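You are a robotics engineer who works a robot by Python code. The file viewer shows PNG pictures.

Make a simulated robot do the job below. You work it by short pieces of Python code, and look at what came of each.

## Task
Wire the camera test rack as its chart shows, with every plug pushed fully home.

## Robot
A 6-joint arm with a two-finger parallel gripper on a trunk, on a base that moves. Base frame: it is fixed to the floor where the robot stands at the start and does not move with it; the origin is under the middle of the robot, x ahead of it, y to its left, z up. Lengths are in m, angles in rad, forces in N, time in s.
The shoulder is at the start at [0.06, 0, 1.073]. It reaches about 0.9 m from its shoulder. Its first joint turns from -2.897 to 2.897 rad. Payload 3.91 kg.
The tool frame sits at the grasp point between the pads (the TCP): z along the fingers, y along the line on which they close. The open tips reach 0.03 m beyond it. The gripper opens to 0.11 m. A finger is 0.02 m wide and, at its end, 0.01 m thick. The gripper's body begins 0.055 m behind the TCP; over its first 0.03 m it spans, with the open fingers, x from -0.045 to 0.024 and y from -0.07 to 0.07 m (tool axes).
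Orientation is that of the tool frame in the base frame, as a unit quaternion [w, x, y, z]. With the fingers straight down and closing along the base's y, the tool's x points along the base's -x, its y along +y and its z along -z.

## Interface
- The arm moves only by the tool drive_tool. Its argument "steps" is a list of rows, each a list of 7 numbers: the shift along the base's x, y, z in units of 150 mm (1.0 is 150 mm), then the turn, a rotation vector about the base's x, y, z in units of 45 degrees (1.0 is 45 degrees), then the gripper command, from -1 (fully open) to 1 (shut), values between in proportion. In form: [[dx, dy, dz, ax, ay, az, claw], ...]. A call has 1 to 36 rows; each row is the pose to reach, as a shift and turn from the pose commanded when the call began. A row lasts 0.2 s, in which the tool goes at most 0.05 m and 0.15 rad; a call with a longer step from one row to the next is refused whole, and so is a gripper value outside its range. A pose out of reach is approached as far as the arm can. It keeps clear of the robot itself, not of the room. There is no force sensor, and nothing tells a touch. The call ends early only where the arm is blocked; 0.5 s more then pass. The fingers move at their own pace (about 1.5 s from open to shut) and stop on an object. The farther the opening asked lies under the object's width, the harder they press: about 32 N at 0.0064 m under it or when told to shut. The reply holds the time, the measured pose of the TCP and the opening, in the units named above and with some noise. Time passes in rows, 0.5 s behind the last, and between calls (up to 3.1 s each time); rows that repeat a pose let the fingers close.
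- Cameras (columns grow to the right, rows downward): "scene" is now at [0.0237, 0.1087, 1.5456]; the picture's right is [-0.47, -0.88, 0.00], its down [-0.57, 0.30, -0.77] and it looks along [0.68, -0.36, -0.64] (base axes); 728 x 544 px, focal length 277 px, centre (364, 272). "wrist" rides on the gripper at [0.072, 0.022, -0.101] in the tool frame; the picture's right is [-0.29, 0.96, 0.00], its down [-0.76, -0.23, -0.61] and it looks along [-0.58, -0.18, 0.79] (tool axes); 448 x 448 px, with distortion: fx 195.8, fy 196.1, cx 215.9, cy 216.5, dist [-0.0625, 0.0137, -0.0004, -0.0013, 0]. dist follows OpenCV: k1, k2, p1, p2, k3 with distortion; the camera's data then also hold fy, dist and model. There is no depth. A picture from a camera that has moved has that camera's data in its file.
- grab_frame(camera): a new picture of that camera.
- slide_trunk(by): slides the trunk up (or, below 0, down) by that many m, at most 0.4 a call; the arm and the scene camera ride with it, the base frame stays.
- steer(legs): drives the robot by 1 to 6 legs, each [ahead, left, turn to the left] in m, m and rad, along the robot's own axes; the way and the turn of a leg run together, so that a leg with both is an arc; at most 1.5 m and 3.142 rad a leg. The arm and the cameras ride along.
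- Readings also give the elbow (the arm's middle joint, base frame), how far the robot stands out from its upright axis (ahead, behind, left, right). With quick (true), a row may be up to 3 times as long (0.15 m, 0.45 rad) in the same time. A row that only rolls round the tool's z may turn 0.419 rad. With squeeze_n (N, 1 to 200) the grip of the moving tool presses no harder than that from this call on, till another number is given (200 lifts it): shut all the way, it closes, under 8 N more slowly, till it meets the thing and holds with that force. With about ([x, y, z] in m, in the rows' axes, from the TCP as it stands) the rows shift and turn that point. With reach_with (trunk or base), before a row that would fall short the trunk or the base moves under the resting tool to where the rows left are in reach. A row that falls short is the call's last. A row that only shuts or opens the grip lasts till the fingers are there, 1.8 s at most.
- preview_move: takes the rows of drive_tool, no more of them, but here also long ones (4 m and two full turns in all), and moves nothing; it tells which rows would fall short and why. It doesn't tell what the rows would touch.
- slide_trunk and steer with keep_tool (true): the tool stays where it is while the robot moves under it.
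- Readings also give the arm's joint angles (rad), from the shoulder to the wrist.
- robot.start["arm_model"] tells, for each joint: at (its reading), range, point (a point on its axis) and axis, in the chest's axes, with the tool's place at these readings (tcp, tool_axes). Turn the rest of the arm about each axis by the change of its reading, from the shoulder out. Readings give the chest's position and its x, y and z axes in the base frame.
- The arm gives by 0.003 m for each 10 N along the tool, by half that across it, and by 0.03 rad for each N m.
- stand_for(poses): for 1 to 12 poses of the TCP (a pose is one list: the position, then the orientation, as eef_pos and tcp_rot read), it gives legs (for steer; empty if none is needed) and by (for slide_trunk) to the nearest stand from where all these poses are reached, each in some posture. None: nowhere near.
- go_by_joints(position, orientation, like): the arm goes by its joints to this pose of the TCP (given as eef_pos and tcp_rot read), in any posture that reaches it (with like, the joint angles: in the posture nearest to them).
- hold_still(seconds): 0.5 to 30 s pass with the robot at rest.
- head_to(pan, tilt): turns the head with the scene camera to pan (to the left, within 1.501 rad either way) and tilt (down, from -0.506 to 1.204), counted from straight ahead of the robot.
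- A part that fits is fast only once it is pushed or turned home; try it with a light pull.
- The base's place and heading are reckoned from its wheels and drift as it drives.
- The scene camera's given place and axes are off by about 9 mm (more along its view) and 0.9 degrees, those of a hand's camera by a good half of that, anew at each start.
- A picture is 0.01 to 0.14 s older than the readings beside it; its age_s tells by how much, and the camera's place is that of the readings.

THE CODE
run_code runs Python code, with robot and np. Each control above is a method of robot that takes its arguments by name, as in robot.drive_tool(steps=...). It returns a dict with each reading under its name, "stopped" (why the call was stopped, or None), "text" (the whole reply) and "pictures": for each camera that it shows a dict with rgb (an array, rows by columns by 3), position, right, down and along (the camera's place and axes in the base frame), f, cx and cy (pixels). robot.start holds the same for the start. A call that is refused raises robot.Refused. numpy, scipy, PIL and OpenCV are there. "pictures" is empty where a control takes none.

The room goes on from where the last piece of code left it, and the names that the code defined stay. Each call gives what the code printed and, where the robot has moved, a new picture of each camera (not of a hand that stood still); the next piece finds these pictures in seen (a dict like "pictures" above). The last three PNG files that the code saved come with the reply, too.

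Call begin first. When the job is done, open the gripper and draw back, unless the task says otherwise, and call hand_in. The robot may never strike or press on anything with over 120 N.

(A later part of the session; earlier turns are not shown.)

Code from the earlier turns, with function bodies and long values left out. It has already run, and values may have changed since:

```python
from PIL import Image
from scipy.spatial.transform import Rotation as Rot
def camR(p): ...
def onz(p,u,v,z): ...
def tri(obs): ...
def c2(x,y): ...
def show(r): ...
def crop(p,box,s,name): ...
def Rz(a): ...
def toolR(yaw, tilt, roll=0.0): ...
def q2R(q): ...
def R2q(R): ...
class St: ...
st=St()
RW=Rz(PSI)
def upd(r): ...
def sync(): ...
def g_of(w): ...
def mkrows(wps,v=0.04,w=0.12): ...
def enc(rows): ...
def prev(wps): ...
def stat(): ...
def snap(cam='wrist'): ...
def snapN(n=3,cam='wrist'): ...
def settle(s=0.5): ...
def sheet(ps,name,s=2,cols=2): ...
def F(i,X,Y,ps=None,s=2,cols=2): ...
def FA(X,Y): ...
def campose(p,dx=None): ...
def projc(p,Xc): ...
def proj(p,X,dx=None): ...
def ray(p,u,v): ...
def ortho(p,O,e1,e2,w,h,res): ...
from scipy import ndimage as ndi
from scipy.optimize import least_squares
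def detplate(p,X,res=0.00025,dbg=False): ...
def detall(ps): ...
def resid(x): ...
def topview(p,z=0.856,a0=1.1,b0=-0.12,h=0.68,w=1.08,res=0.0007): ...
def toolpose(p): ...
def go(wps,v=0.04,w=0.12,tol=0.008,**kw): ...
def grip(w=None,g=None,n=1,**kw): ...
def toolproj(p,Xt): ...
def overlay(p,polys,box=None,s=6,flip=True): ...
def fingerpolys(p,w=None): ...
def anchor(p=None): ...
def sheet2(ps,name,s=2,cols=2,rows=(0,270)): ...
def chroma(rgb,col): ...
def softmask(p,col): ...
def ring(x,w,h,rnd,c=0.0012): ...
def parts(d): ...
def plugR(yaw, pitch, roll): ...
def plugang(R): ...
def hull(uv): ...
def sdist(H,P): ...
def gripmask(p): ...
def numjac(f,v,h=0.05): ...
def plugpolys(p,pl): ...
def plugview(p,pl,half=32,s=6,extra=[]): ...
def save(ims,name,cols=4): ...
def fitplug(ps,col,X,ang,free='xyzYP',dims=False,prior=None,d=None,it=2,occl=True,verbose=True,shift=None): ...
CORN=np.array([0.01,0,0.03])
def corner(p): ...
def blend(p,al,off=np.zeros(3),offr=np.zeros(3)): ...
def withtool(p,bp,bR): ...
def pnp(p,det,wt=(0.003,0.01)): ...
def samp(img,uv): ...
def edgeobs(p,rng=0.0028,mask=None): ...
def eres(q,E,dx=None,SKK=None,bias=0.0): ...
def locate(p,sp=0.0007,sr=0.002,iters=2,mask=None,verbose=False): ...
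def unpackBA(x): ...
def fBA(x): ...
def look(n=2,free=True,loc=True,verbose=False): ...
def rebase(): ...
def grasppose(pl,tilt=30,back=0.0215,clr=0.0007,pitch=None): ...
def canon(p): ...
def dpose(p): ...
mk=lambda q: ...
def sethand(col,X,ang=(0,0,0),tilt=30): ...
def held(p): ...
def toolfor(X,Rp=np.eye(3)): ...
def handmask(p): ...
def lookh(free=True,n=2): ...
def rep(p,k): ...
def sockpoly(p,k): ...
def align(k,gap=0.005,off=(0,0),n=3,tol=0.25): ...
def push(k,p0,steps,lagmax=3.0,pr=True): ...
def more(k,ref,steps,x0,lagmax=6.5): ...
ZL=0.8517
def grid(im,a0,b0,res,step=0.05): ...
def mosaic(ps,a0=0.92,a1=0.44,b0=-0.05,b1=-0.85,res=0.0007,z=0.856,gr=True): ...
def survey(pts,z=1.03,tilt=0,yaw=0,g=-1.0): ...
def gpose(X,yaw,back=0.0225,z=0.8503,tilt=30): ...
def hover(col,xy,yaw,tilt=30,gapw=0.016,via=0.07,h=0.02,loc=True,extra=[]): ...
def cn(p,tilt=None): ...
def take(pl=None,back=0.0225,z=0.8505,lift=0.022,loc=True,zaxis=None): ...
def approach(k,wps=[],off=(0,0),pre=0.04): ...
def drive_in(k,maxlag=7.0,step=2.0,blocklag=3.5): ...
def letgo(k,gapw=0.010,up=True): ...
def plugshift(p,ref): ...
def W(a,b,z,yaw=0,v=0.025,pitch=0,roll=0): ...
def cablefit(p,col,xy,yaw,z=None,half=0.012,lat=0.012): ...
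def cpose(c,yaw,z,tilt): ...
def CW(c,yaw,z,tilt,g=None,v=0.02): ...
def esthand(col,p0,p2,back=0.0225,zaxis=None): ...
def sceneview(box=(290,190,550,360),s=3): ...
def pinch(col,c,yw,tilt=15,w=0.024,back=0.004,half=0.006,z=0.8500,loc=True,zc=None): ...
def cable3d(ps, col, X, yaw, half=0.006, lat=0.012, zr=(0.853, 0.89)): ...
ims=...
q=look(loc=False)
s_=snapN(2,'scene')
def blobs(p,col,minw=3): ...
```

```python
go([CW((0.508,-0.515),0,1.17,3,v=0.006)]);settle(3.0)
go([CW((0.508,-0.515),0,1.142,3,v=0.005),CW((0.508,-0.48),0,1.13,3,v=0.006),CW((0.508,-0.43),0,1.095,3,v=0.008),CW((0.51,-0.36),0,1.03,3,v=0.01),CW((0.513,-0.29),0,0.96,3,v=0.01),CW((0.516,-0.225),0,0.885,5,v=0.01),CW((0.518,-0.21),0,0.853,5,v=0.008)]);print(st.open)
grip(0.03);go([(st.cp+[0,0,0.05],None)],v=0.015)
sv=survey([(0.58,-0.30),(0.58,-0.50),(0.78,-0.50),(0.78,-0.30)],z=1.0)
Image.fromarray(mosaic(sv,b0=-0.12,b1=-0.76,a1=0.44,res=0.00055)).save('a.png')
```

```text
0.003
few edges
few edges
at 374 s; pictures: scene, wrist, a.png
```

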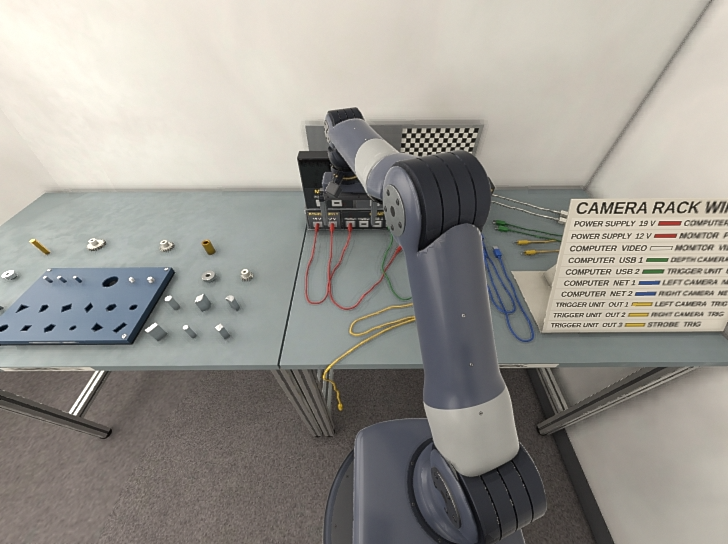

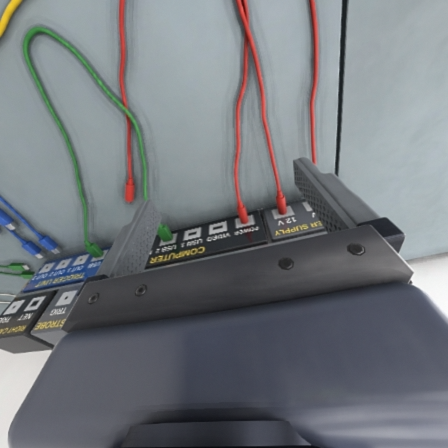

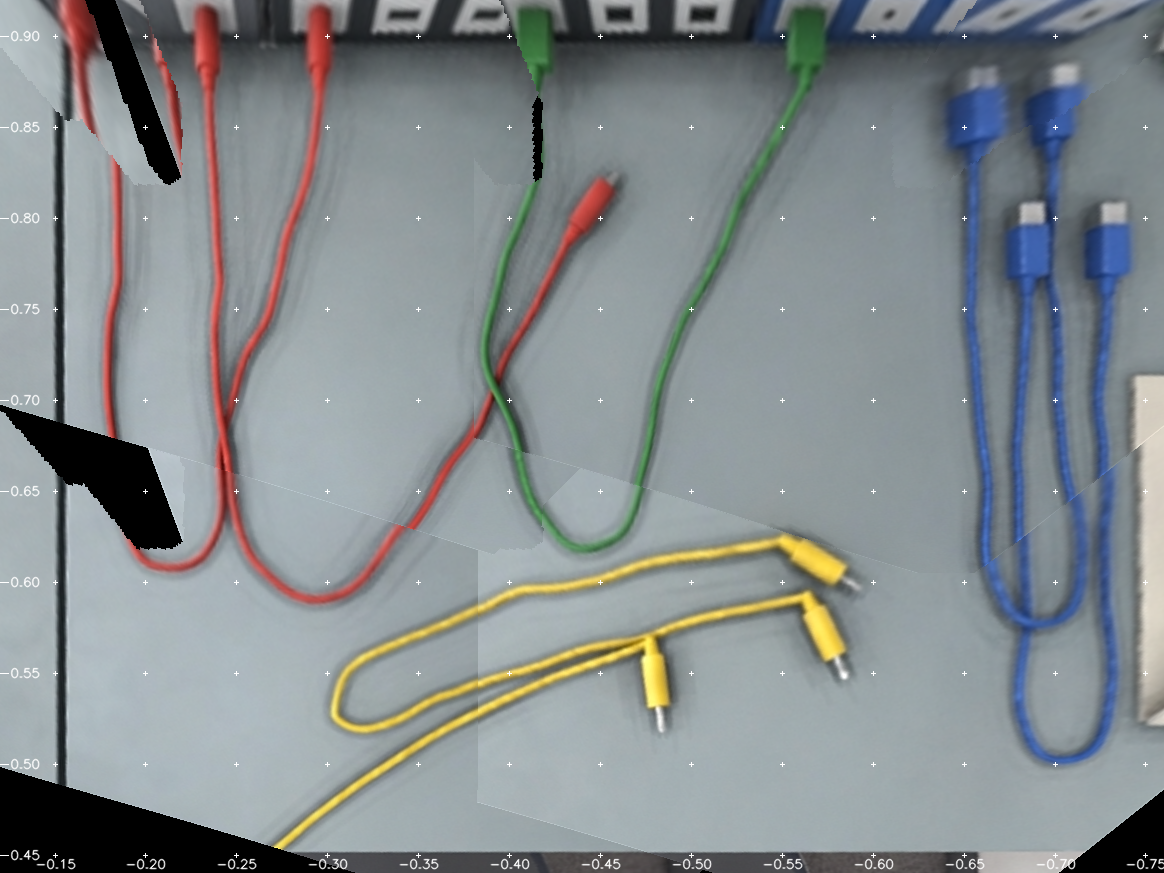

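```python
go([((0.60,-0.30,0.98),toolR(-25,10),g_of(0.024))],v=0.045,w=0.14)
c,im=pinch('yellow',(0.486,-0.308),-53,tilt=10,half=0.01,loc=False)
ok=0.002<st.open<0.005
if ok: go([CW(c,-53,0.88,10,v=0.01),CW((0.50,-0.30),-53,0.95,10,v=0.012)])
print(ok,st.open);save([im,sceneview((270,250,530,430))],'a.png')
```

```text
cable off -2.7 dyaw -0.9 min 121.0
pinch [ 0.4815 -0.3064  0.8542] 0.0027
True 0.0027
at 383 s; pictures: scene, wrist, a.png
```

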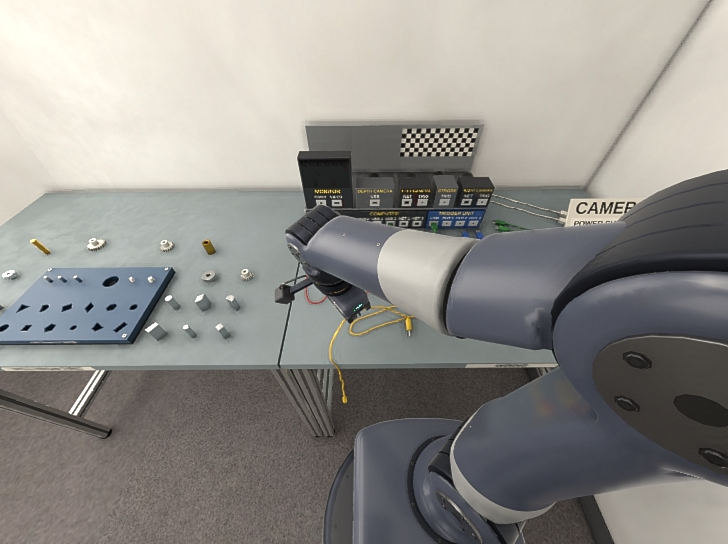

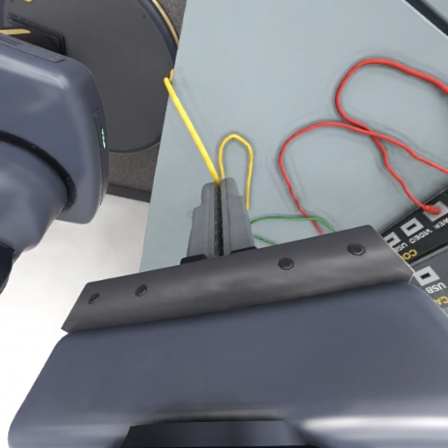

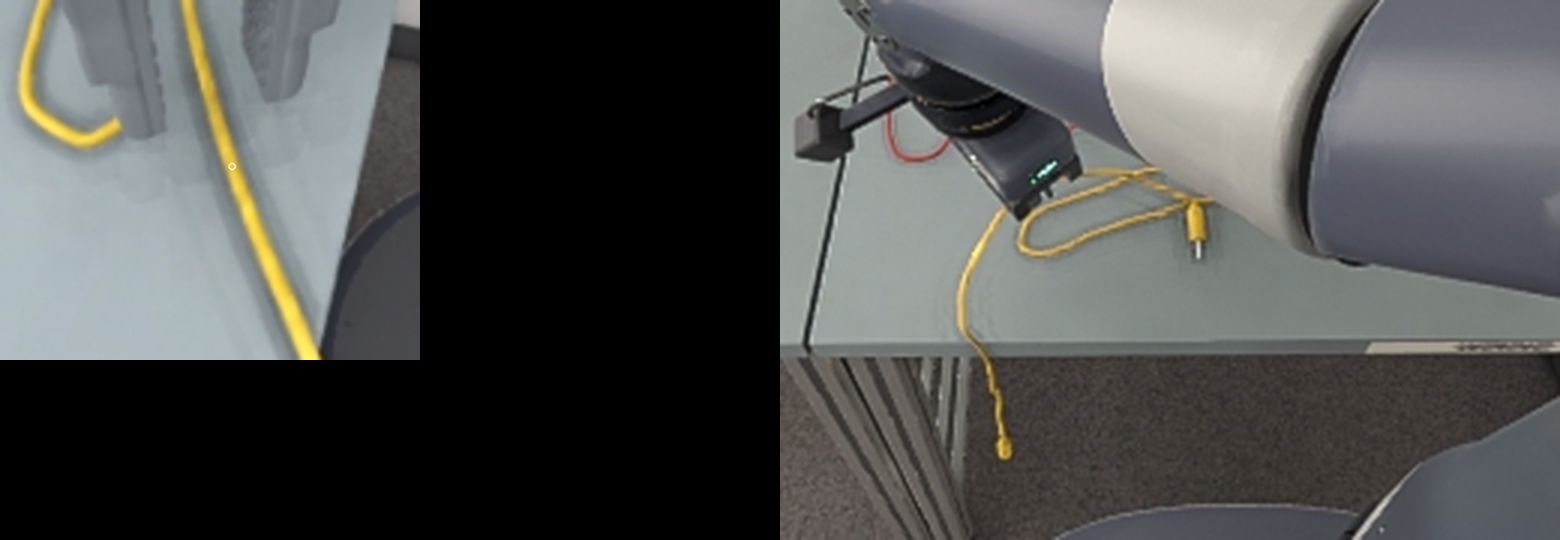

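```python
for n_,uv in dict(gear=(247,274),hexa=(232,302),hexb=(222,331),brass=(208,247)).items(): print(n_,onz(s_,*uv,0.86))
go([CW((0.50,-0.28),-40,1.08,12,v=0.012),CW((0.51,-0.27),-20,1.20,18,v=0.012),CW((0.55,-0.25),0,1.25,22,v=0.01)]);settle(4.0)
q=look(loc=False);s_=snapN(2,'scene');print(st.q,st.open)
print(blobs(q,'yellow',4));print(blobs(s_,'yellow',4))
```

```text
gear [ 0.7027 -0.0219  0.86  ]
hexa [ 0.6098 -0.0102  0.86  ]
hexb [ 0.5282 -0.0127  0.86  ]
brass [0.8093 0.1241 0.86  ]
[-0.805  0.148  0.     0.923 -0.276  1.782  0.712] 0.0027
[(array([187.5,  15.8]), 82), (array([200. , 117.8]), 772), (array([359.7,  91.6]), 70), (array([63.3, 94.6]), 98), (array([ 79.6, 109.7]), 93), (array([213.5, 119.6]), 162), (array([222.7, 163.2]), 128)]
[(array([298.5, 175. ]), 36), (array([307.5, 174.5]), 16), (array([309.5, 183. ]), 20), (array([299.5, 188. ]), 28), (array([311.1, 192.5]), 48), (array([300.5, 198. ]), 28), (array([301.5, 207.5]), 16), (array([318.8, 233.4]), 99), (array([ 38., 244.]), 23), (array([208.5, 247.1]), 54), (array([454.6, 300.4]), 63), (array([459. , 313.2]), 69), (array([326. , 320.9]), 42)]
at 394 s; pictures: scene, wrist
```

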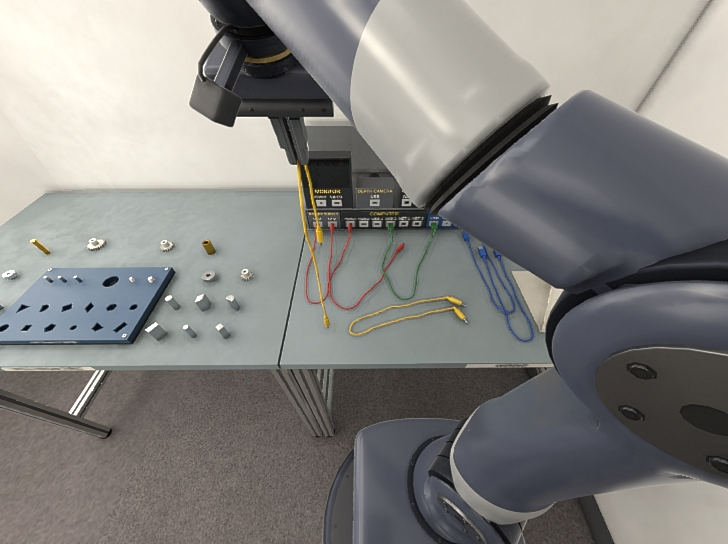

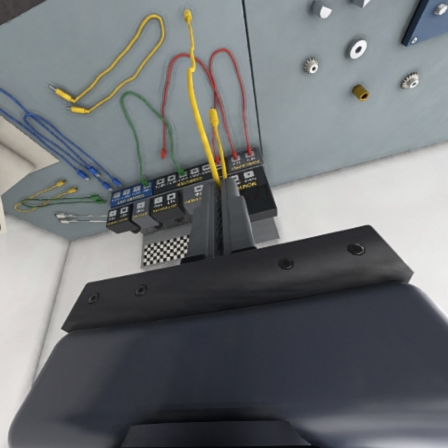

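```python
XL,_=tri([(q,187.5,15.8),(s_,326,321)]);XS,_=tri([(q,213.5,117),(s_,318.8,234)]);cc=corner(q);print(XL,XS,cc,XL-cc,XS-cc)
Ll=cc[2]-XL[2]+0.027;print('long end',Ll)
a0=0.545-(XL-cc)[0];b0=-0.135
go([CW((a0,b0),0,ZL+Ll+0.02,25,v=0.008)]);settle(3.0)
wps=[CW((a0,b0-0.01),0,ZL+Ll-0.004,25,v=0.006)]
for ang in (12,20,30,40,50,60,70,80):
    t=np.radians(ang);Lr=Ll-0.012*min(1,ang/30)
    wps.append(CW((a0,b0-Ll*np.sin(t)-0.005),0,ZL+Lr*np.cos(t)-0.004,25-ang*0.22,v=0.012))
wps.append(CW((a0,b0-Ll-0.005),0,0.862,7,v=0.008))
print(prev(wps));print([np.round(w[0]+w[1]@CORN,3) for w in wps])
```

```text
[ 0.5318 -0.254   0.8957] [ 0.6085 -0.2526  1.0825] [ 0.5501 -0.2511  1.2502] [-0.0182 -0.0029 -0.3545] [ 0.0584 -0.0014 -0.1677]
long end 0.38150095835134246
every row is in reach
[array([ 0.563, -0.145,  1.229]), array([ 0.563, -0.219,  1.216]), array([ 0.563, -0.27 ,  1.199]), array([ 0.563, -0.331,  1.168]), array([ 0.563, -0.385,  1.131]), array([ 0.563, -0.432,  1.085]), array([ 0.563, -0.47 ,  1.032]), array([ 0.563, -0.498,  0.974]), array([ 0.563, -0.516,  0.912]), array([ 0.563, -0.522,  0.862])]
at 400 s; pictures: scene, wrist
```

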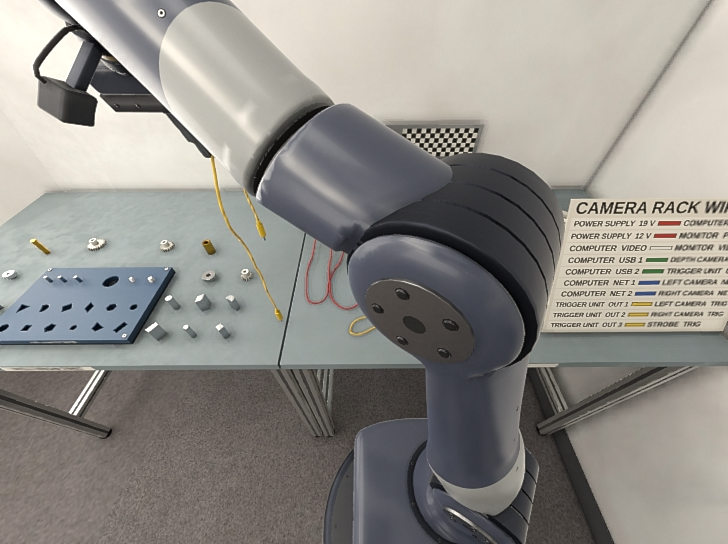

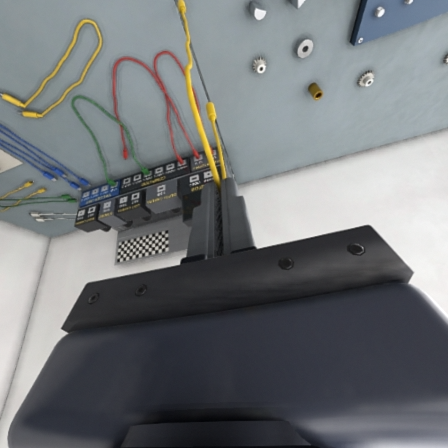

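```python
yw=55;A0=np.array([0.545,-0.095]);U=np.array([0.085,-1]);U/=np.linalg.norm(U)
wps0=[CW(A0,yw,ZL+Ll+0.02,22,v=0.008)];print(prev(wps0))
go(wps0,w=0.06);settle(3.0)
def lay(d): return CW(A0+U*(0.06+0.917*(d-0.012)),yw,ZL+Ll-d,22-d*40,v=0.01)
go([CW(A0+U*0.01,yw,ZL+Ll-0.004,22,v=0.006),lay(0.012),lay(0.08),lay(0.15)]);s1=sceneview((220,220,480,400))
go([lay(0.25),lay(0.33),lay(0.368)]);s2=sceneview((220,220,480,400));print(st.open)
save([s1,s2],'a.png')
```

```text
every row is in reach
0.003
at 421 s; pictures: scene, wrist, a.png
```

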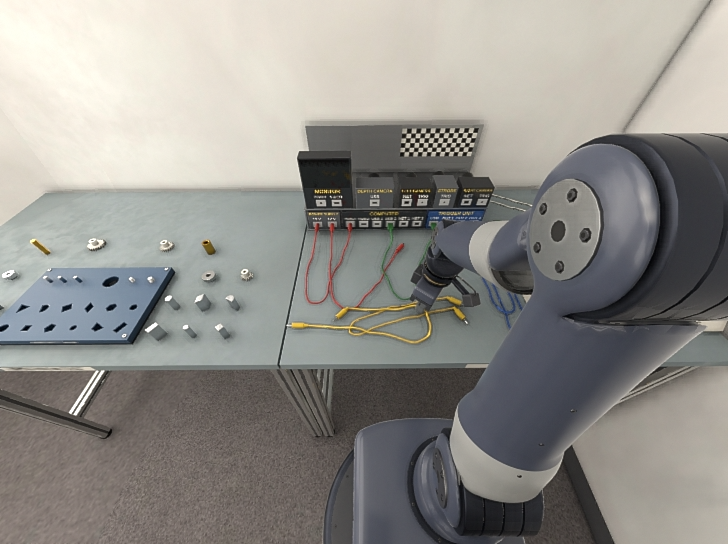

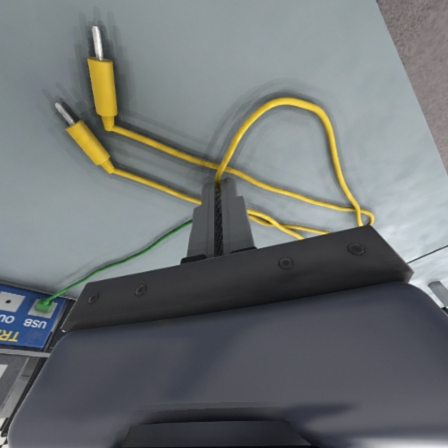

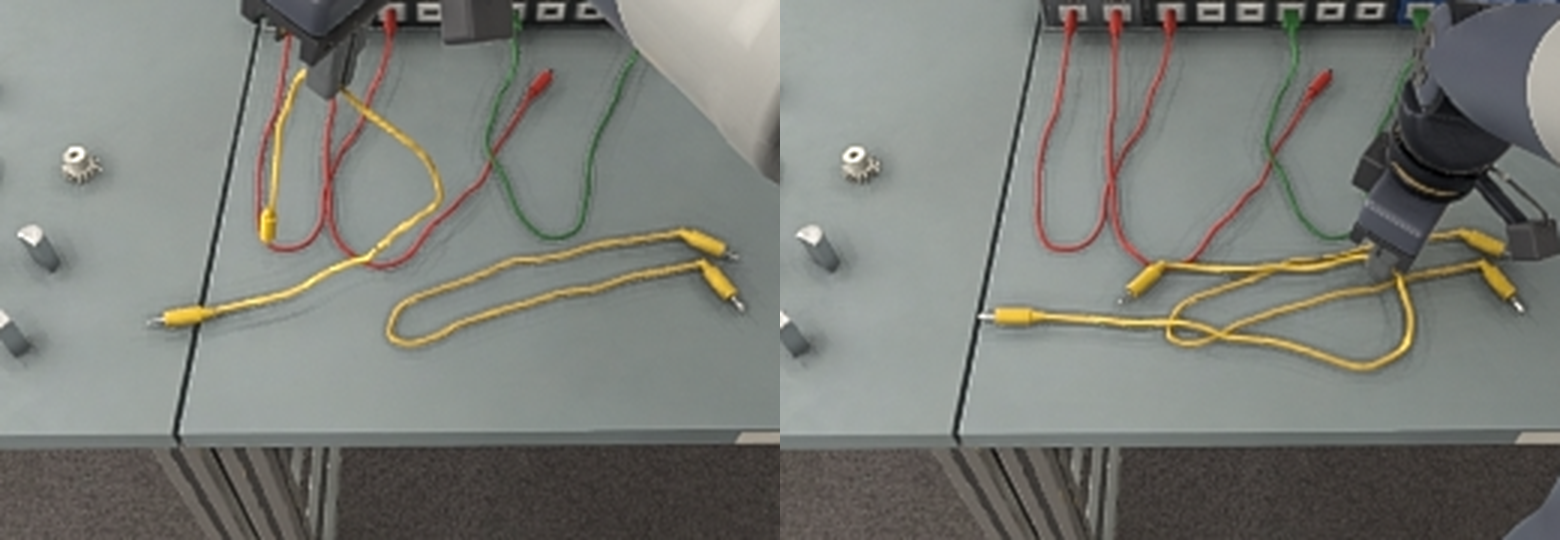

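```python
go([(st.cp+[0.02,-0.012,0],None)],v=0.006);grip(0.012);s1=sceneview((260,240,520,400));grip(0.025);go([(st.cp+[0,0,0.05],None)],v=0.012);settle(2.0)
sv=survey([(0.58,-0.46),(0.58,-0.26)],z=1.0)
Image.fromarray(mosaic(sv,b0=-0.12,b1=-0.68,a0=0.8,a1=0.44,res=0.0006)).save('a.png')
```

```text
few edges
few edges
at 430 s; pictures: scene, wrist, a.png
```

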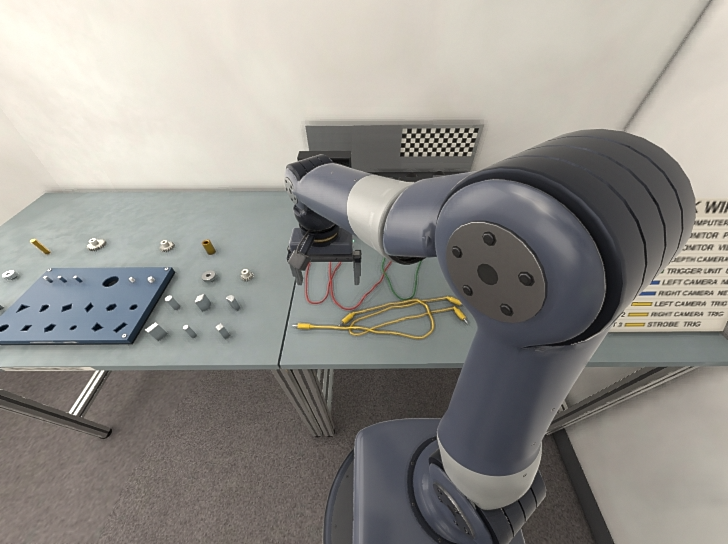

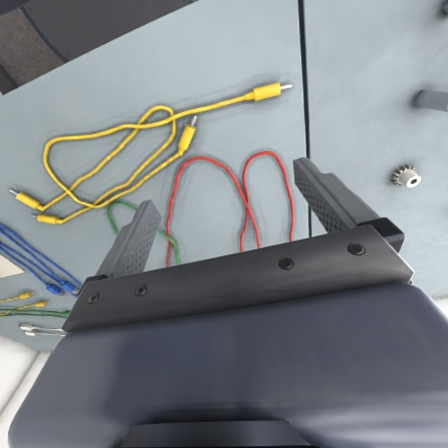

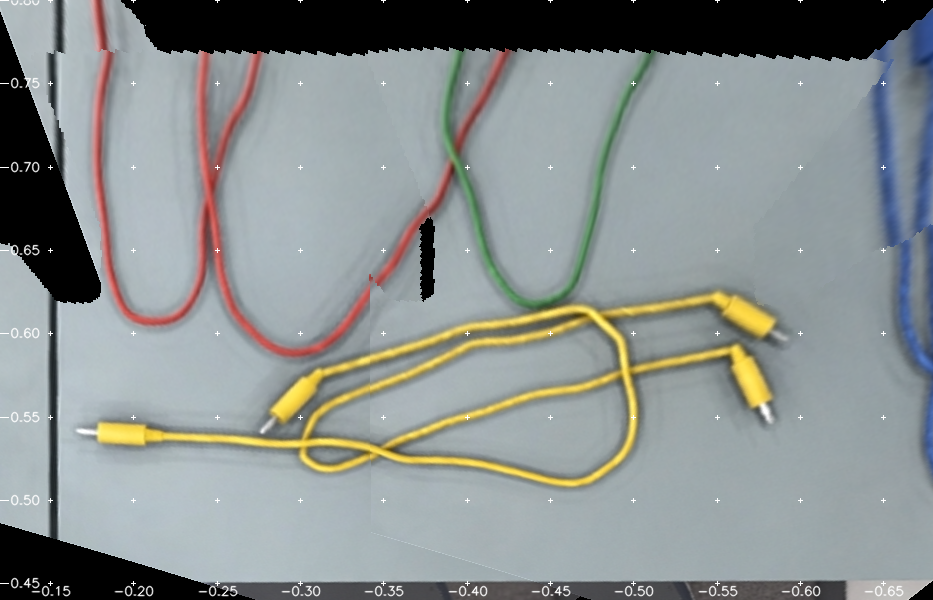

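```python
go([((0.74,-0.42,0.97),toolR(-20,25))])
p1,pl=hover('red',(0.820,-0.453),-40,gapw=0.012,via=0.06)
save([plugview(p1,pl,40,6)],'a.png')
```

```text
red X [ 818.16 -452.97  857.5 ] ang [-33.9   0.    0. ] {} rms 0.097 views 1 sh []
red X [ 816.6  -451.53  858.52] ang [-35.1  -3.2   0. ] {} rms 0.094 views 1 sh []
at 434 s; pictures: scene, wrist, a.png
```

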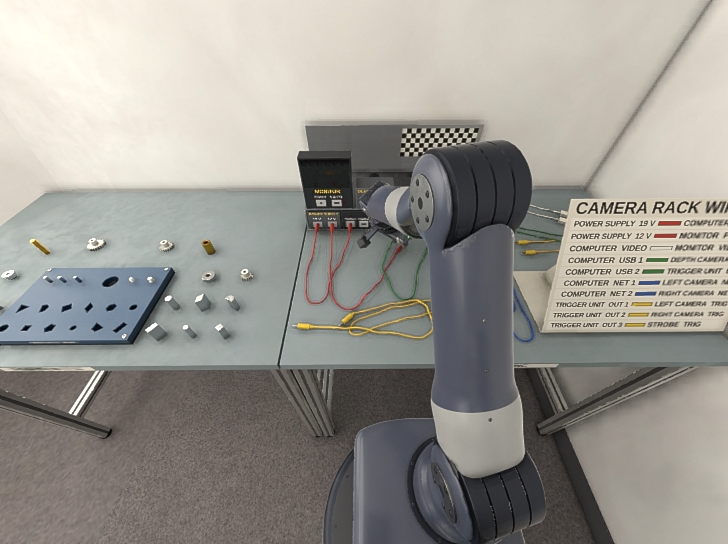

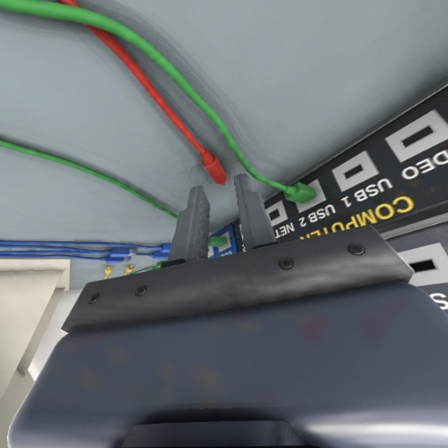

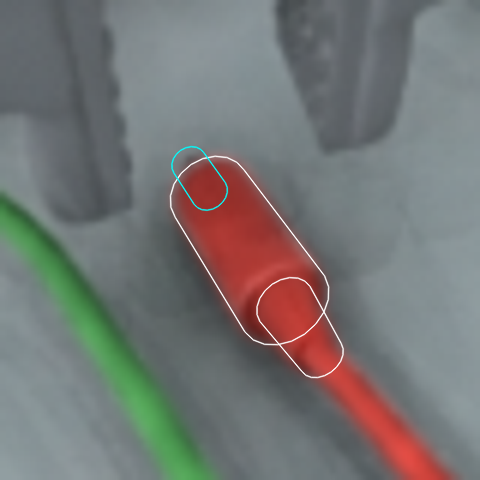

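```python
ims=take()
k='MPOW';p=approach(k,[W(0.80,-0.44,0.94,-20),W(0.78,-0.34,0.97,10),W(0.81,-0.23,0.965,10)])
ims.append(plugview(p,held(p),28,7,sockpoly(p,k)))
res=drive_in(k)
if res=='stop': ims+=letgo(k)
save(ims,'a.png',5)
```

```text
red X [23.16 -0.17  6.76] ang [-0.2  0.   0. ] {} rms 0.122 views 1 sh []
corner z 0.8501 shift [0.11 0.64] in hand x,z 23.2 6.5 open 0.0106
align [-16.08  -1.09   0.28] [0.01 0.02 0.27] n 247
align [-14.99  -0.92   0.06] [-0.02 -0.02  0.25] n 246
align [-15.04   0.19  -0.18] [-0.02  0.    0.24] n 248
shift since pick [-0.23 -0.15]
stop -11.0>(-10.0 0.1 0.6|-0.1 -0.2) -9.0>(-8.1 0.1 -0.1|0.0 -0.1) -7.0>(-7.1 0.1 -0.1|-0.1 -0.2) -5.0>(-5.8 0.1 -0.1|-0.0 -0.2) -3.0>(-4.8 0.1 -0.1|0.1 -0.1) -1.0>(-4.0 0.1 -0.1|0.0 -0.1) 1.0>(-3.1 0.1 -0.2|0.1 -0.1) 2.2>(-0.3 0.1 -0.2|0.2 -0.1) 4.2>(0.9 0.1 -0.3|0.2 -0.2) 6.2>(1.0 0.1 -0.3|0.1 -0.2) 7.4>(0.9 0.1 -0.3|0.1 -0.3)
eased [ 0.97  0.06 -0.23] light pull [ 0.94  0.07 -0.18]
shoulder gap from above -0.14
at 453 s; pictures: scene, wrist, a.png
```

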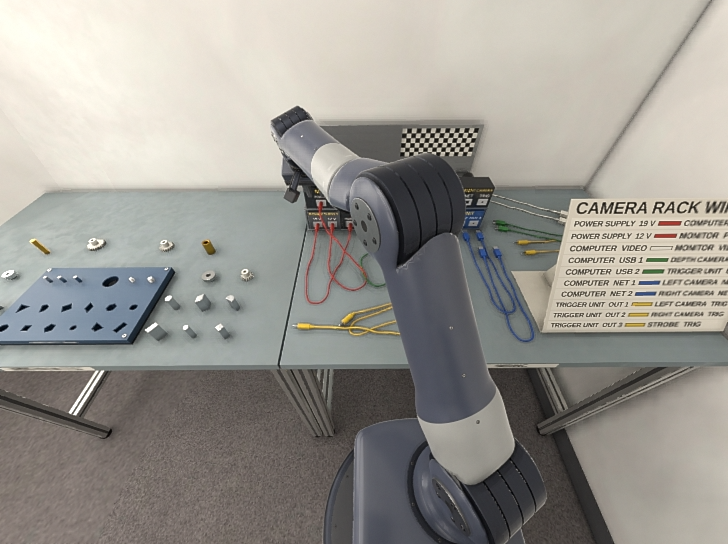

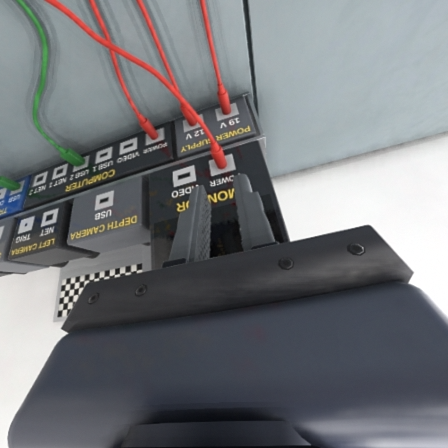

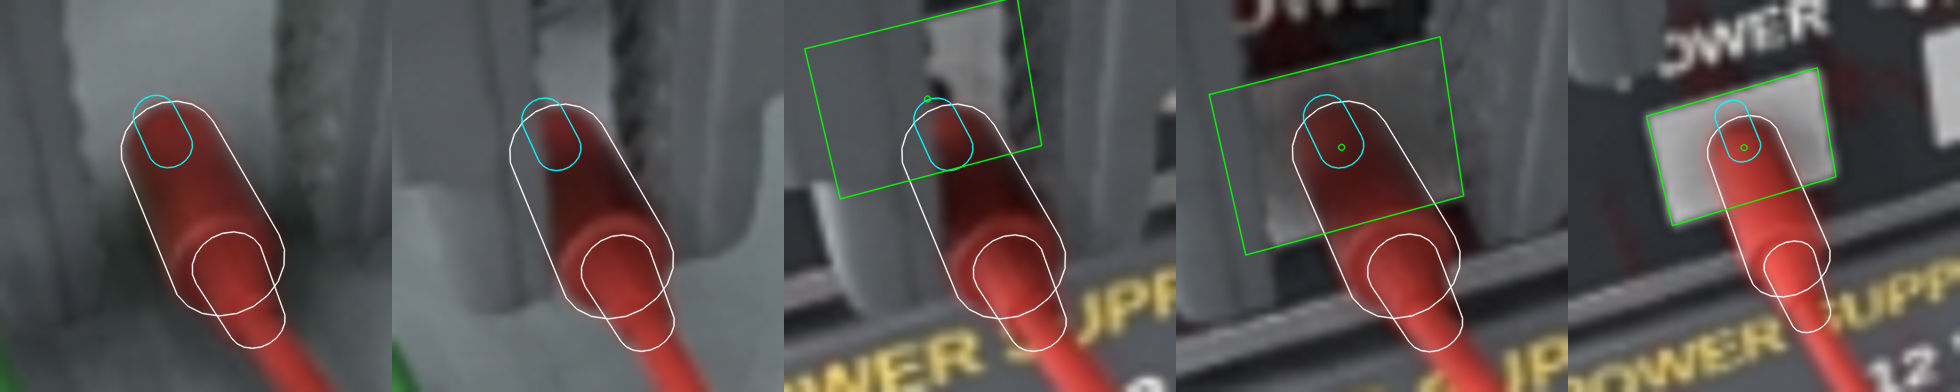

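```python
go([(st.cp+[-0.06,0,0.04],None),((0.72,-0.45,1.08),toolR(-30,25),-1.0),((0.79,-0.64,1.04),toolR(-65,25))]);f1=look(3)
go([((0.80,-0.66,1.12),toolR(-55,22))]);f2=look(3)
stat()
Image.fromarray(mosaic([f1,f2],b0=-0.62,b1=-1.2,a0=1.14,a1=0.68,res=0.0006)).save('a.png')
sheet2([f1,f2],'b.png')
```

```text
p [ 0.7994 -0.6604  1.1206] err mm [-0.6453 -0.4113  0.6   ] rot err deg [ 0.3  -0.34 -0.11] open 0.1101 q [ 0.204  0.62   0.     0.791 -0.257  1.447  0.756] t 458.2
at 458 s; pictures: scene, wrist, a.png, b.png
```

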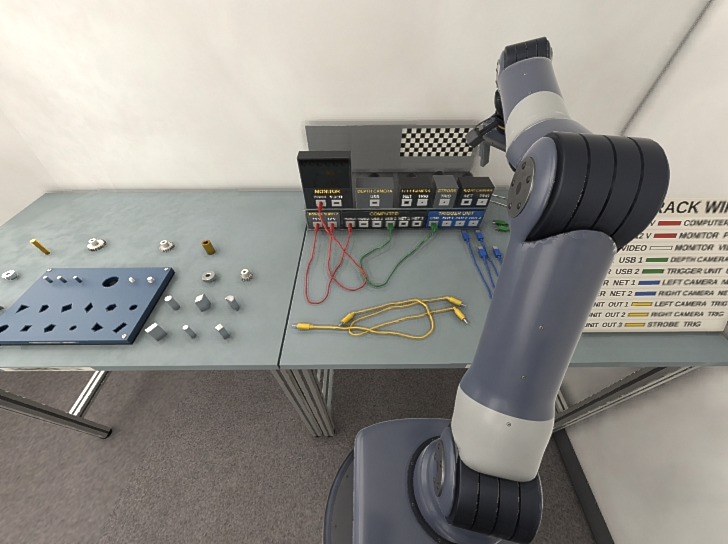

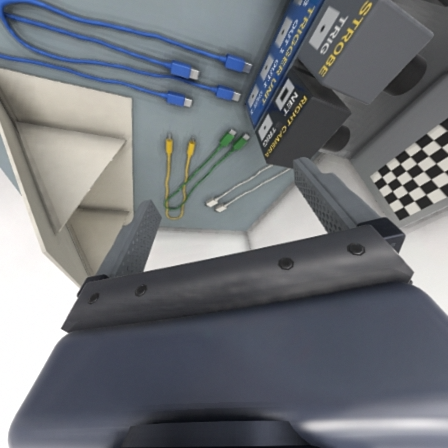

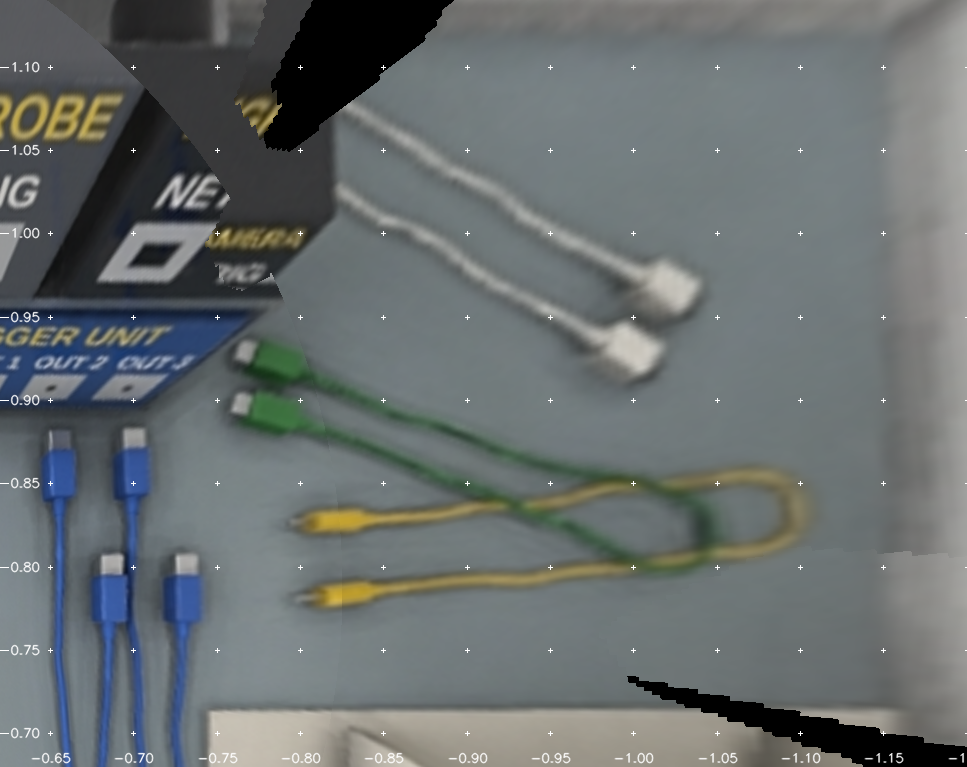

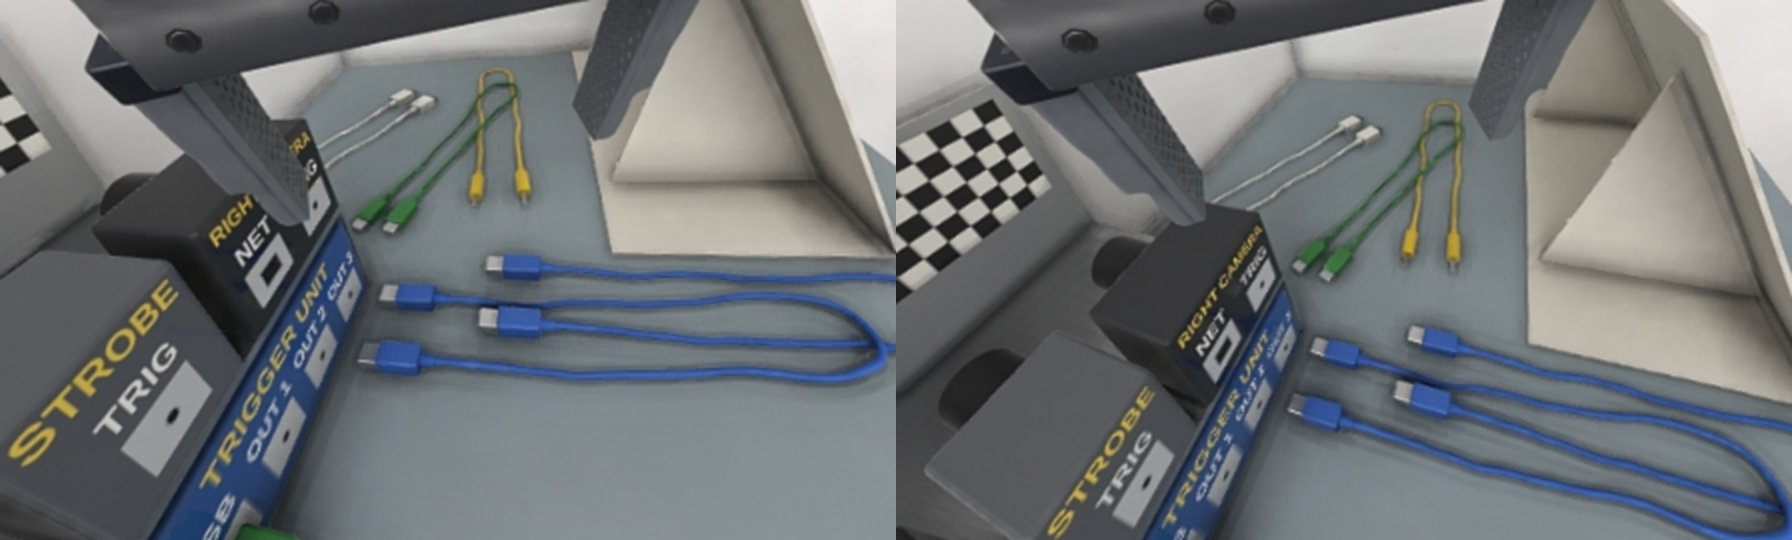

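```python
go([((0.72,-0.52,1.08),toolR(-20,15)),((0.56,-0.45,1.03),toolR(0,0)),((0.52,-0.35,1.0),toolR(-60,0))]);h1=look(loc=False)
go([((0.50,-0.30,1.03),toolR(-100,15))]);h2=look(loc=False);s_=snapN(2,'scene')
print(st.r['text'])
sheet2([h1,h2],'a.png')
```

```text
t: 465.2
eef_pos: [0.5605, -0.1645, 1.0319]
tcp_rot: [0.099, 0.673, 0.728, -0.087]
opening: 0.1101
joint angles: [-0.742, 0.197, 0.0, 1.606, -0.164, 1.546, 2.515]
elbow: [0.3777, -0.3821, 1.3351]
joints allow a turn about the tool's z of: [0.349, -5.411]
trunk travel left (down, up): [-0.413, 0.177]
robot x, y, heading: [0.3006, -0.4294, 0.254]
stands out: [0.392, 0.296, 0.313, 0.296]
chest position: [0.3005, -0.4315, 0.9736]
chest axes: [[0.9668, 0.2556, -0.0002], [-0.2556, 0.9668, -0.0009], [0.0, 0.0009, 1.0]]
head pan, tilt: [-0.002, 0.85]
at 465 s; pictures: scene, wrist, a.png
```

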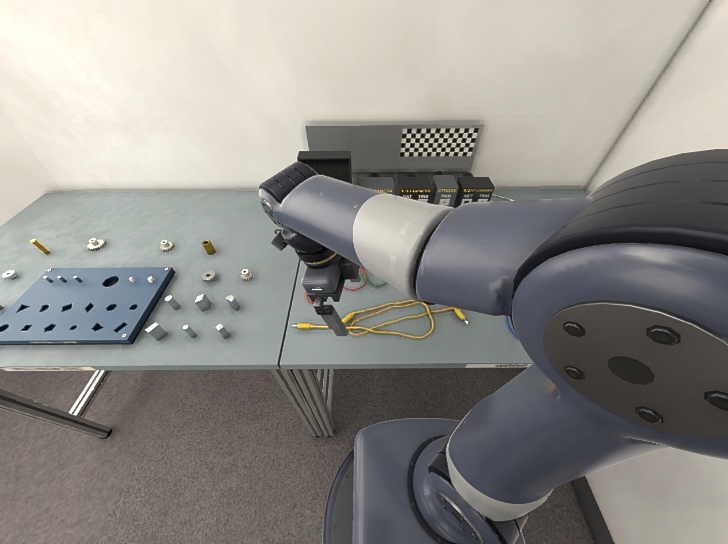

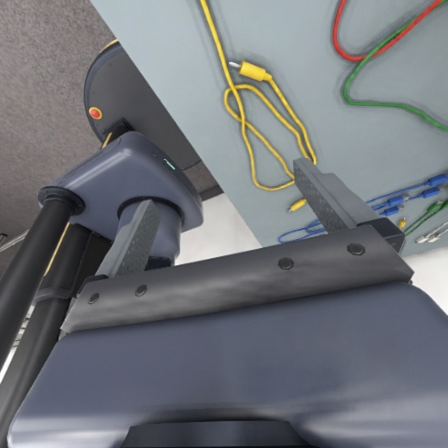

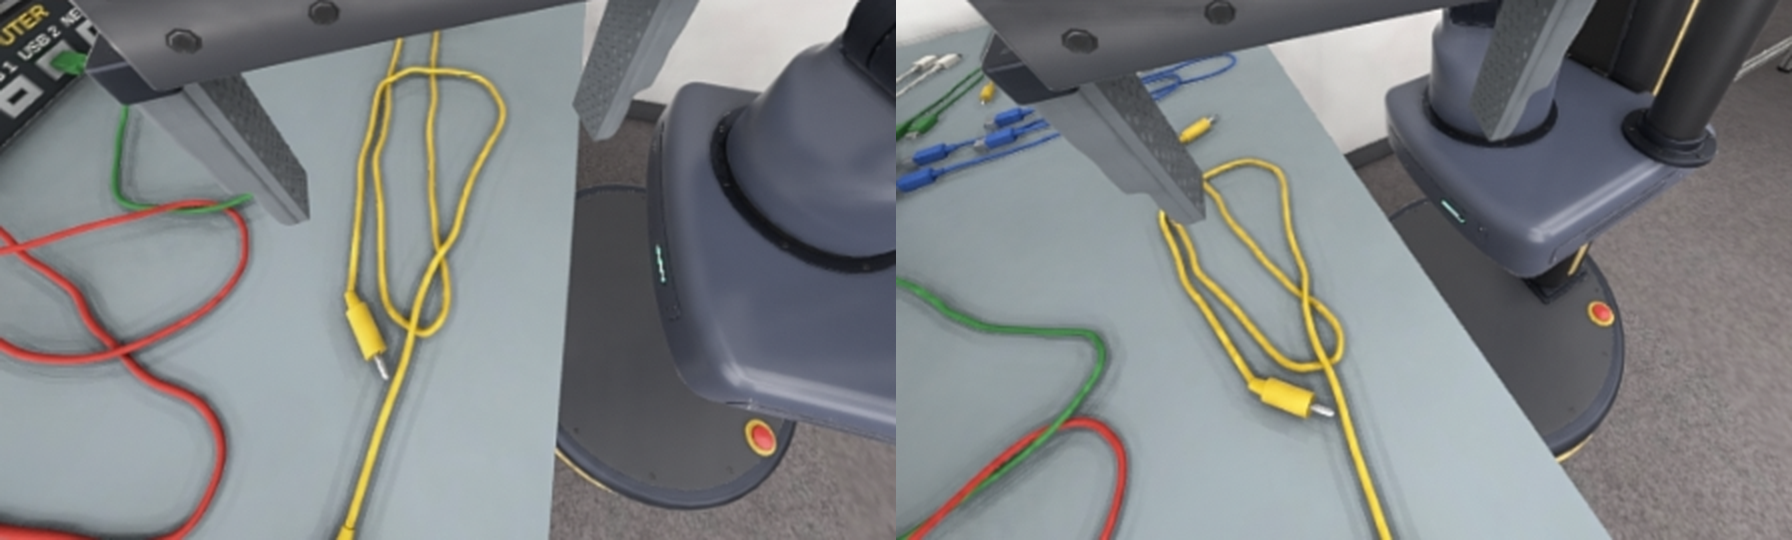

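```python
def F2(p,X,Y): return (p,447.5-X/2,269.5-Y/2)
chest=RW.T@np.array(st.r['chest position']);print('chest',chest)
print('led',tri([F2(h1,660,262),F2(h2,556,210)])[0]-chest, 'corner low',tri([F2(h1,715,402),F2(h2,630,277)])[0]-chest,tri([F2(h1,715,402),F2(h2,630,277)])[1],'corner top',tri([F2(h1,728,358),F2(h2,640,232)])[0]-chest,'far top',tri([F2(h1,685,85),F2(h2,492,92)])[0]-chest)
AM=robot.start['arm_model'];JI=[0,1,3,4,5,6]
def fk(q):
    R=np.eye(3);t=np.zeros(3);pts=[]
    for j in JI:
        P=np.array(AM['point'][j]);ax=np.array(AM['axis'][j]);pts.append(R@P+t)
        Rj=Rot.from_rotvec(ax/np.linalg.norm(ax)*(q[j]-AM['at'][j])).as_matrix();t=R@(P-Rj@P)+t;R=R@Rj
    return R@np.array(AM['tcp'])+t,R@np.array(AM['tool_axes']).T,pts
LIM=np.array(AM['range'])
def ik(p,R,q0,ch,hd=0.0):
    Rb=Rz(hd);pl=Rb.T@(np.array(p)-ch);Rl=Rb.T@R
    def f(x):
        q=np.zeros(7);q[JI]=x;a,b,_=fk(q);return np.concatenate([(a-pl)*10,Rot.from_matrix(b@Rl.T).as_rotvec()])
    s=least_squares(f,np.clip(np.array(q0)[JI],LIM[JI,0]+1e-3,LIM[JI,1]-1e-3),bounds=(LIM[JI,0],LIM[JI,1]));q=np.zeros(7);q[JI]=s.x
    return q,np.linalg.norm(s.fun),[Rb@x+ch for x in fk(q)[2]]
a,b,_=fk(st.q);print(a+chest,st.p)
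OBS=dict(chart=np.array([0,0,0.]))
def boxd(P,lo,hi): return np.linalg.norm(np.maximum(np.maximum(np.array(lo)-P,P-np.array(hi)),0),axis=-1)
CH0=np.array([0.515,0,0.86]);CHU=np.array([0.148,0,0.267]);CHL=np.linalg.norm(CHU);CHU=CHU/CHL;CHN=np.array([CHU[2],0,-CHU[0]])
def clear(P):
    Q=np.stack([(P-CH0)@CHU,P[:,1],(P-CH0)@CHN],1)
    return dict(chart=np.minimum(boxd(Q,(0,-1.17,-0.005),(CHL,-0.737,0.01)),boxd(P,(0.6,-1.12,0.85),(0.70,-0.79,0.95))),
      rack=np.minimum.reduce([boxd(P,(0.89,-0.72,0.85),(1.12,-0.155,1.005)),boxd(P,(0.89,-0.31,0.85),(0.94,-0.155,1.09)),boxd(P,(1.08,-0.72,0.85),(1.12,-0.155,1.11))]),
      wall=np.minimum(1.125-P[:,0],P[:,1]+1.165))
def armclear(p,R,pts):
    S,E,F_,Wr=pts[1],pts[2],pts[3],pts[4];t=np.linspace(0,1,12)[:,None]
    P=[S+(E-S)*t,[E],F_+(Wr-F_)*t,Wr+(p-0.09*R[:,2]-Wr)*t,[p+R@np.array([0.075,0.022,-0.115])],[p+R@np.array([x,y,z]) for x in(-.04,.024) for y in(-.07,0,.07) for z in(-.055,-.1)]]
    r=np.concatenate([np.full(12,.058),[.075],np.linspace(.052,.048,12),np.full(12,.048),[.03],np.full(12,.003)]);P=np.vstack(P)
    return {k:round(float((v-r).min()),3) for k,v in clear(P).items()}
def test(p,R,ch,hd=0.0,q0=None):
    best=None
    for q7 in ([0,-2,2] if q0 is None else [None]):
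        q,e,pts=ik(p,R,[0,0.6,0,1.2,0,1.0,q7] if q0 is None else q0,np.array(ch),hd)
        if best is None or e<best[1]-1e-4: best=(q,e,pts)
    q,e,pts=best;return round(e,3),q.round(2),armclear(np.array(p),R,pts)
tasks={'W1':gpose((0.925,-1.012,0),-115),'Wpinch':cpose((0.955,-0.945),-115,0.85,0),'G2':gpose((0.898,-0.772,0),78),'G2b':gpose((0.929,-0.772,0),72),'Y3':gpose((0.828,-0.808,0),92),'Y3b':gpose((0.782,-0.812,0),96)}
for ch in ((0.25,-0.80,1.15),(0.30,-0.80,1.15),(0.32,-0.55,1.15)):
    print(ch)
    for n_,(p_,R_) in tasks.items(): print('  ',n_,*test(p_,R_,ch))
```

```text
chest [ 0.1805 -0.4939  0.9736]
led [ 0.1781  0.0865 -0.2094] corner low [ 0.1497  0.1778 -0.2198] [np.float64(0.008830179747755995), np.float64(0.008830179747756052)] corner top [ 0.1329  0.1528 -0.2002] far top [ 0.1561 -0.0855 -0.1687]
[ 0.4994 -0.3023  1.0321] [ 0.5    -0.3021  1.0319]
(0.25, -0.8, 1.15)
   W1 0.0 [ 0.14  1.56  0.    0.3  -0.5   1.46  1.97] {'chart': -0.019, 'rack': 0.13, 'wall': 0.086}
   Wpinch 0.0 [ 0.24  1.42  0.    0.51 -0.    1.21  1.77] {'chart': 0.029, 'rack': 0.145, 'wall': 0.093}
   G2 0.0 [ 0.18  1.23  0.    1.04  0.66  0.96 -1.95] {'chart': 0.031, 'rack': 0.07, 'wall': 0.16}
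   G2b 0.0 [ 0.17  1.27  0.    0.96  0.66  0.94 -1.82] {'chart': 0.032, 'rack': 0.058, 'wall': 0.133}
   Y3 0.0 [ 0.26  1.18  0.    1.18  0.59  1.04 -2.24] {'chart': 0.021, 'rack': 0.104, 'wall': 0.175}
   Y3b 0.0 [ 0.29  1.12  0.    1.33  0.58  1.   -2.36] {'chart': 0.007, 'rack': 0.109, 'wall': 0.17}
(0.3, -0.8, 1.15)
   W1 0.0 [ 0.15  1.37  0.    0.72 -0.53  1.26  2.08] {'chart': 0.047, 'rack': 0.133, 'wall': 0.086}
   Wpinch 0.0 [ 0.25  1.27  0.    0.85 -0.    1.02  1.75] {'chart': 0.07, 'rack': 0.145, 'wall': 0.093}
   G2 0.0 [ 0.19  1.14  0.    1.27  0.72  0.86 -2.07] {'chart': 0.056, 'rack': 0.07, 'wall': 0.16}
   G2b 0.0 [ 0.18  1.17  0.    1.2   0.73  0.84 -1.95] {'chart': 0.061, 'rack': 0.058, 'wall': 0.133}
   Y3 0.0 [ 0.29  1.1   0.    1.38  0.63  0.94 -2.34] {'chart': 0.041, 'rack': 0.104, 'wall': 0.175}
   Y3b 0.0 [ 0.32  1.05  0.    1.52  0.62  0.91 -2.46] {'chart': 0.012, 'rack': 0.109, 'wall': 0.17}
(0.32, -0.55, 1.15)
   W1 0.0 [ 0.52  1.67  0.    0.07 -0.53  1.38  1.59] {'chart': -0.04, 'rack': 0.082, 'wall': 0.086}
   Wpinch 0.014 [0.62 1.65 0.   0.03 0.   1.45 1.39] {'chart': -0.046, 'rack': 0.134, 'wall': 0.093}
   G2 0.0 [ 0.62  1.31  0.    0.87  0.51  1.24 -2.22] {'chart': 0.029, 'rack': 0.07, 'wall': 0.16}
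   G2b 0.0 [ 0.6   1.34  0.    0.8   0.54  1.22 -2.1 ] {'chart': 0.03, 'rack': 0.058, 'wall': 0.133}
   Y3 0.0 [ 0.71  1.29  0.    0.9   0.39  1.34 -2.48] {'chart': 0.014, 'rack': 0.104, 'wall': 0.175}
   Y3b 0.0 [ 0.76  1.24  0.    1.03  0.34  1.3  -2.6 ] {'chart': 0.002, 'rack': 0.109, 'wall': 0.17}
at 465 s; pictures: none, as the robot has not moved
```

```python
dR=st.cp-st.p
r=upd(robot.slide_trunk(by=0.175));print(r['text']);st.cp=st.cp+[0,0,0.175];stat()
wps=[((0.62,-0.36,1.08),toolR(-120,25)),((0.60,-0.40,0.94),toolR(-140,45))];print(prev(wps))
go(wps);h1=look(loc=False);stat()
chest=RW.T@np.array(st.r['chest position'])
ln=lambda z,a=0.18:(proj(h1,chest*[1,1,0]+np.array([[a,y,z] for y in np.linspace(-0.1,0.16,8)])),(255,0,0))
save([overlay(h1,[ln(0.86),ln(0.89),ln(0.92)],(0,60,448,280),3)],'a.png')
```

```text
t: 467.9
eef_pos: [0.5605, -0.1644, 1.2054]
tcp_rot: [0.099, 0.673, 0.728, -0.087]
opening: 0.1101
joint angles: [-0.742, 0.199, 0.0, 1.607, -0.164, 1.545, 2.513]
elbow: [0.3803, -0.381, 1.5081]
trunk travel left (down, up): [-0.588, 0.002]
robot x, y, heading: [0.3006, -0.4294, 0.254]
stands out: [0.392, 0.296, 0.314, 0.296]
chest position: [0.3002, -0.4311, 1.1477]
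chest axes: [[0.9668, 0.2556, -0.0002], [-0.2556, 0.9668, -0.0009], [0.0, 0.0009, 1.0]]
head pan, tilt: [-0.002, 0.85]
p [ 0.5    -0.302   1.2054] err mm [ 0.0025 -1.9688  0.4   ] rot err deg [-0.2  -0.35 -0.24] open 0.1101 q [-0.742  0.199  0.     1.607 -0.164  1.545  2.513] t 467.9
every row is in reach
p [ 0.5983 -0.4016  0.941 ] err mm [-1.6523 -1.5574  1.    ] rot err deg [-0.32 -0.19 -0.  ] open 0.1101 q [-0.379  1.045  0.     1.361 -0.23   1.496  2.934] t 470.9
at 471 s; pictures: scene, wrist, a.png
```

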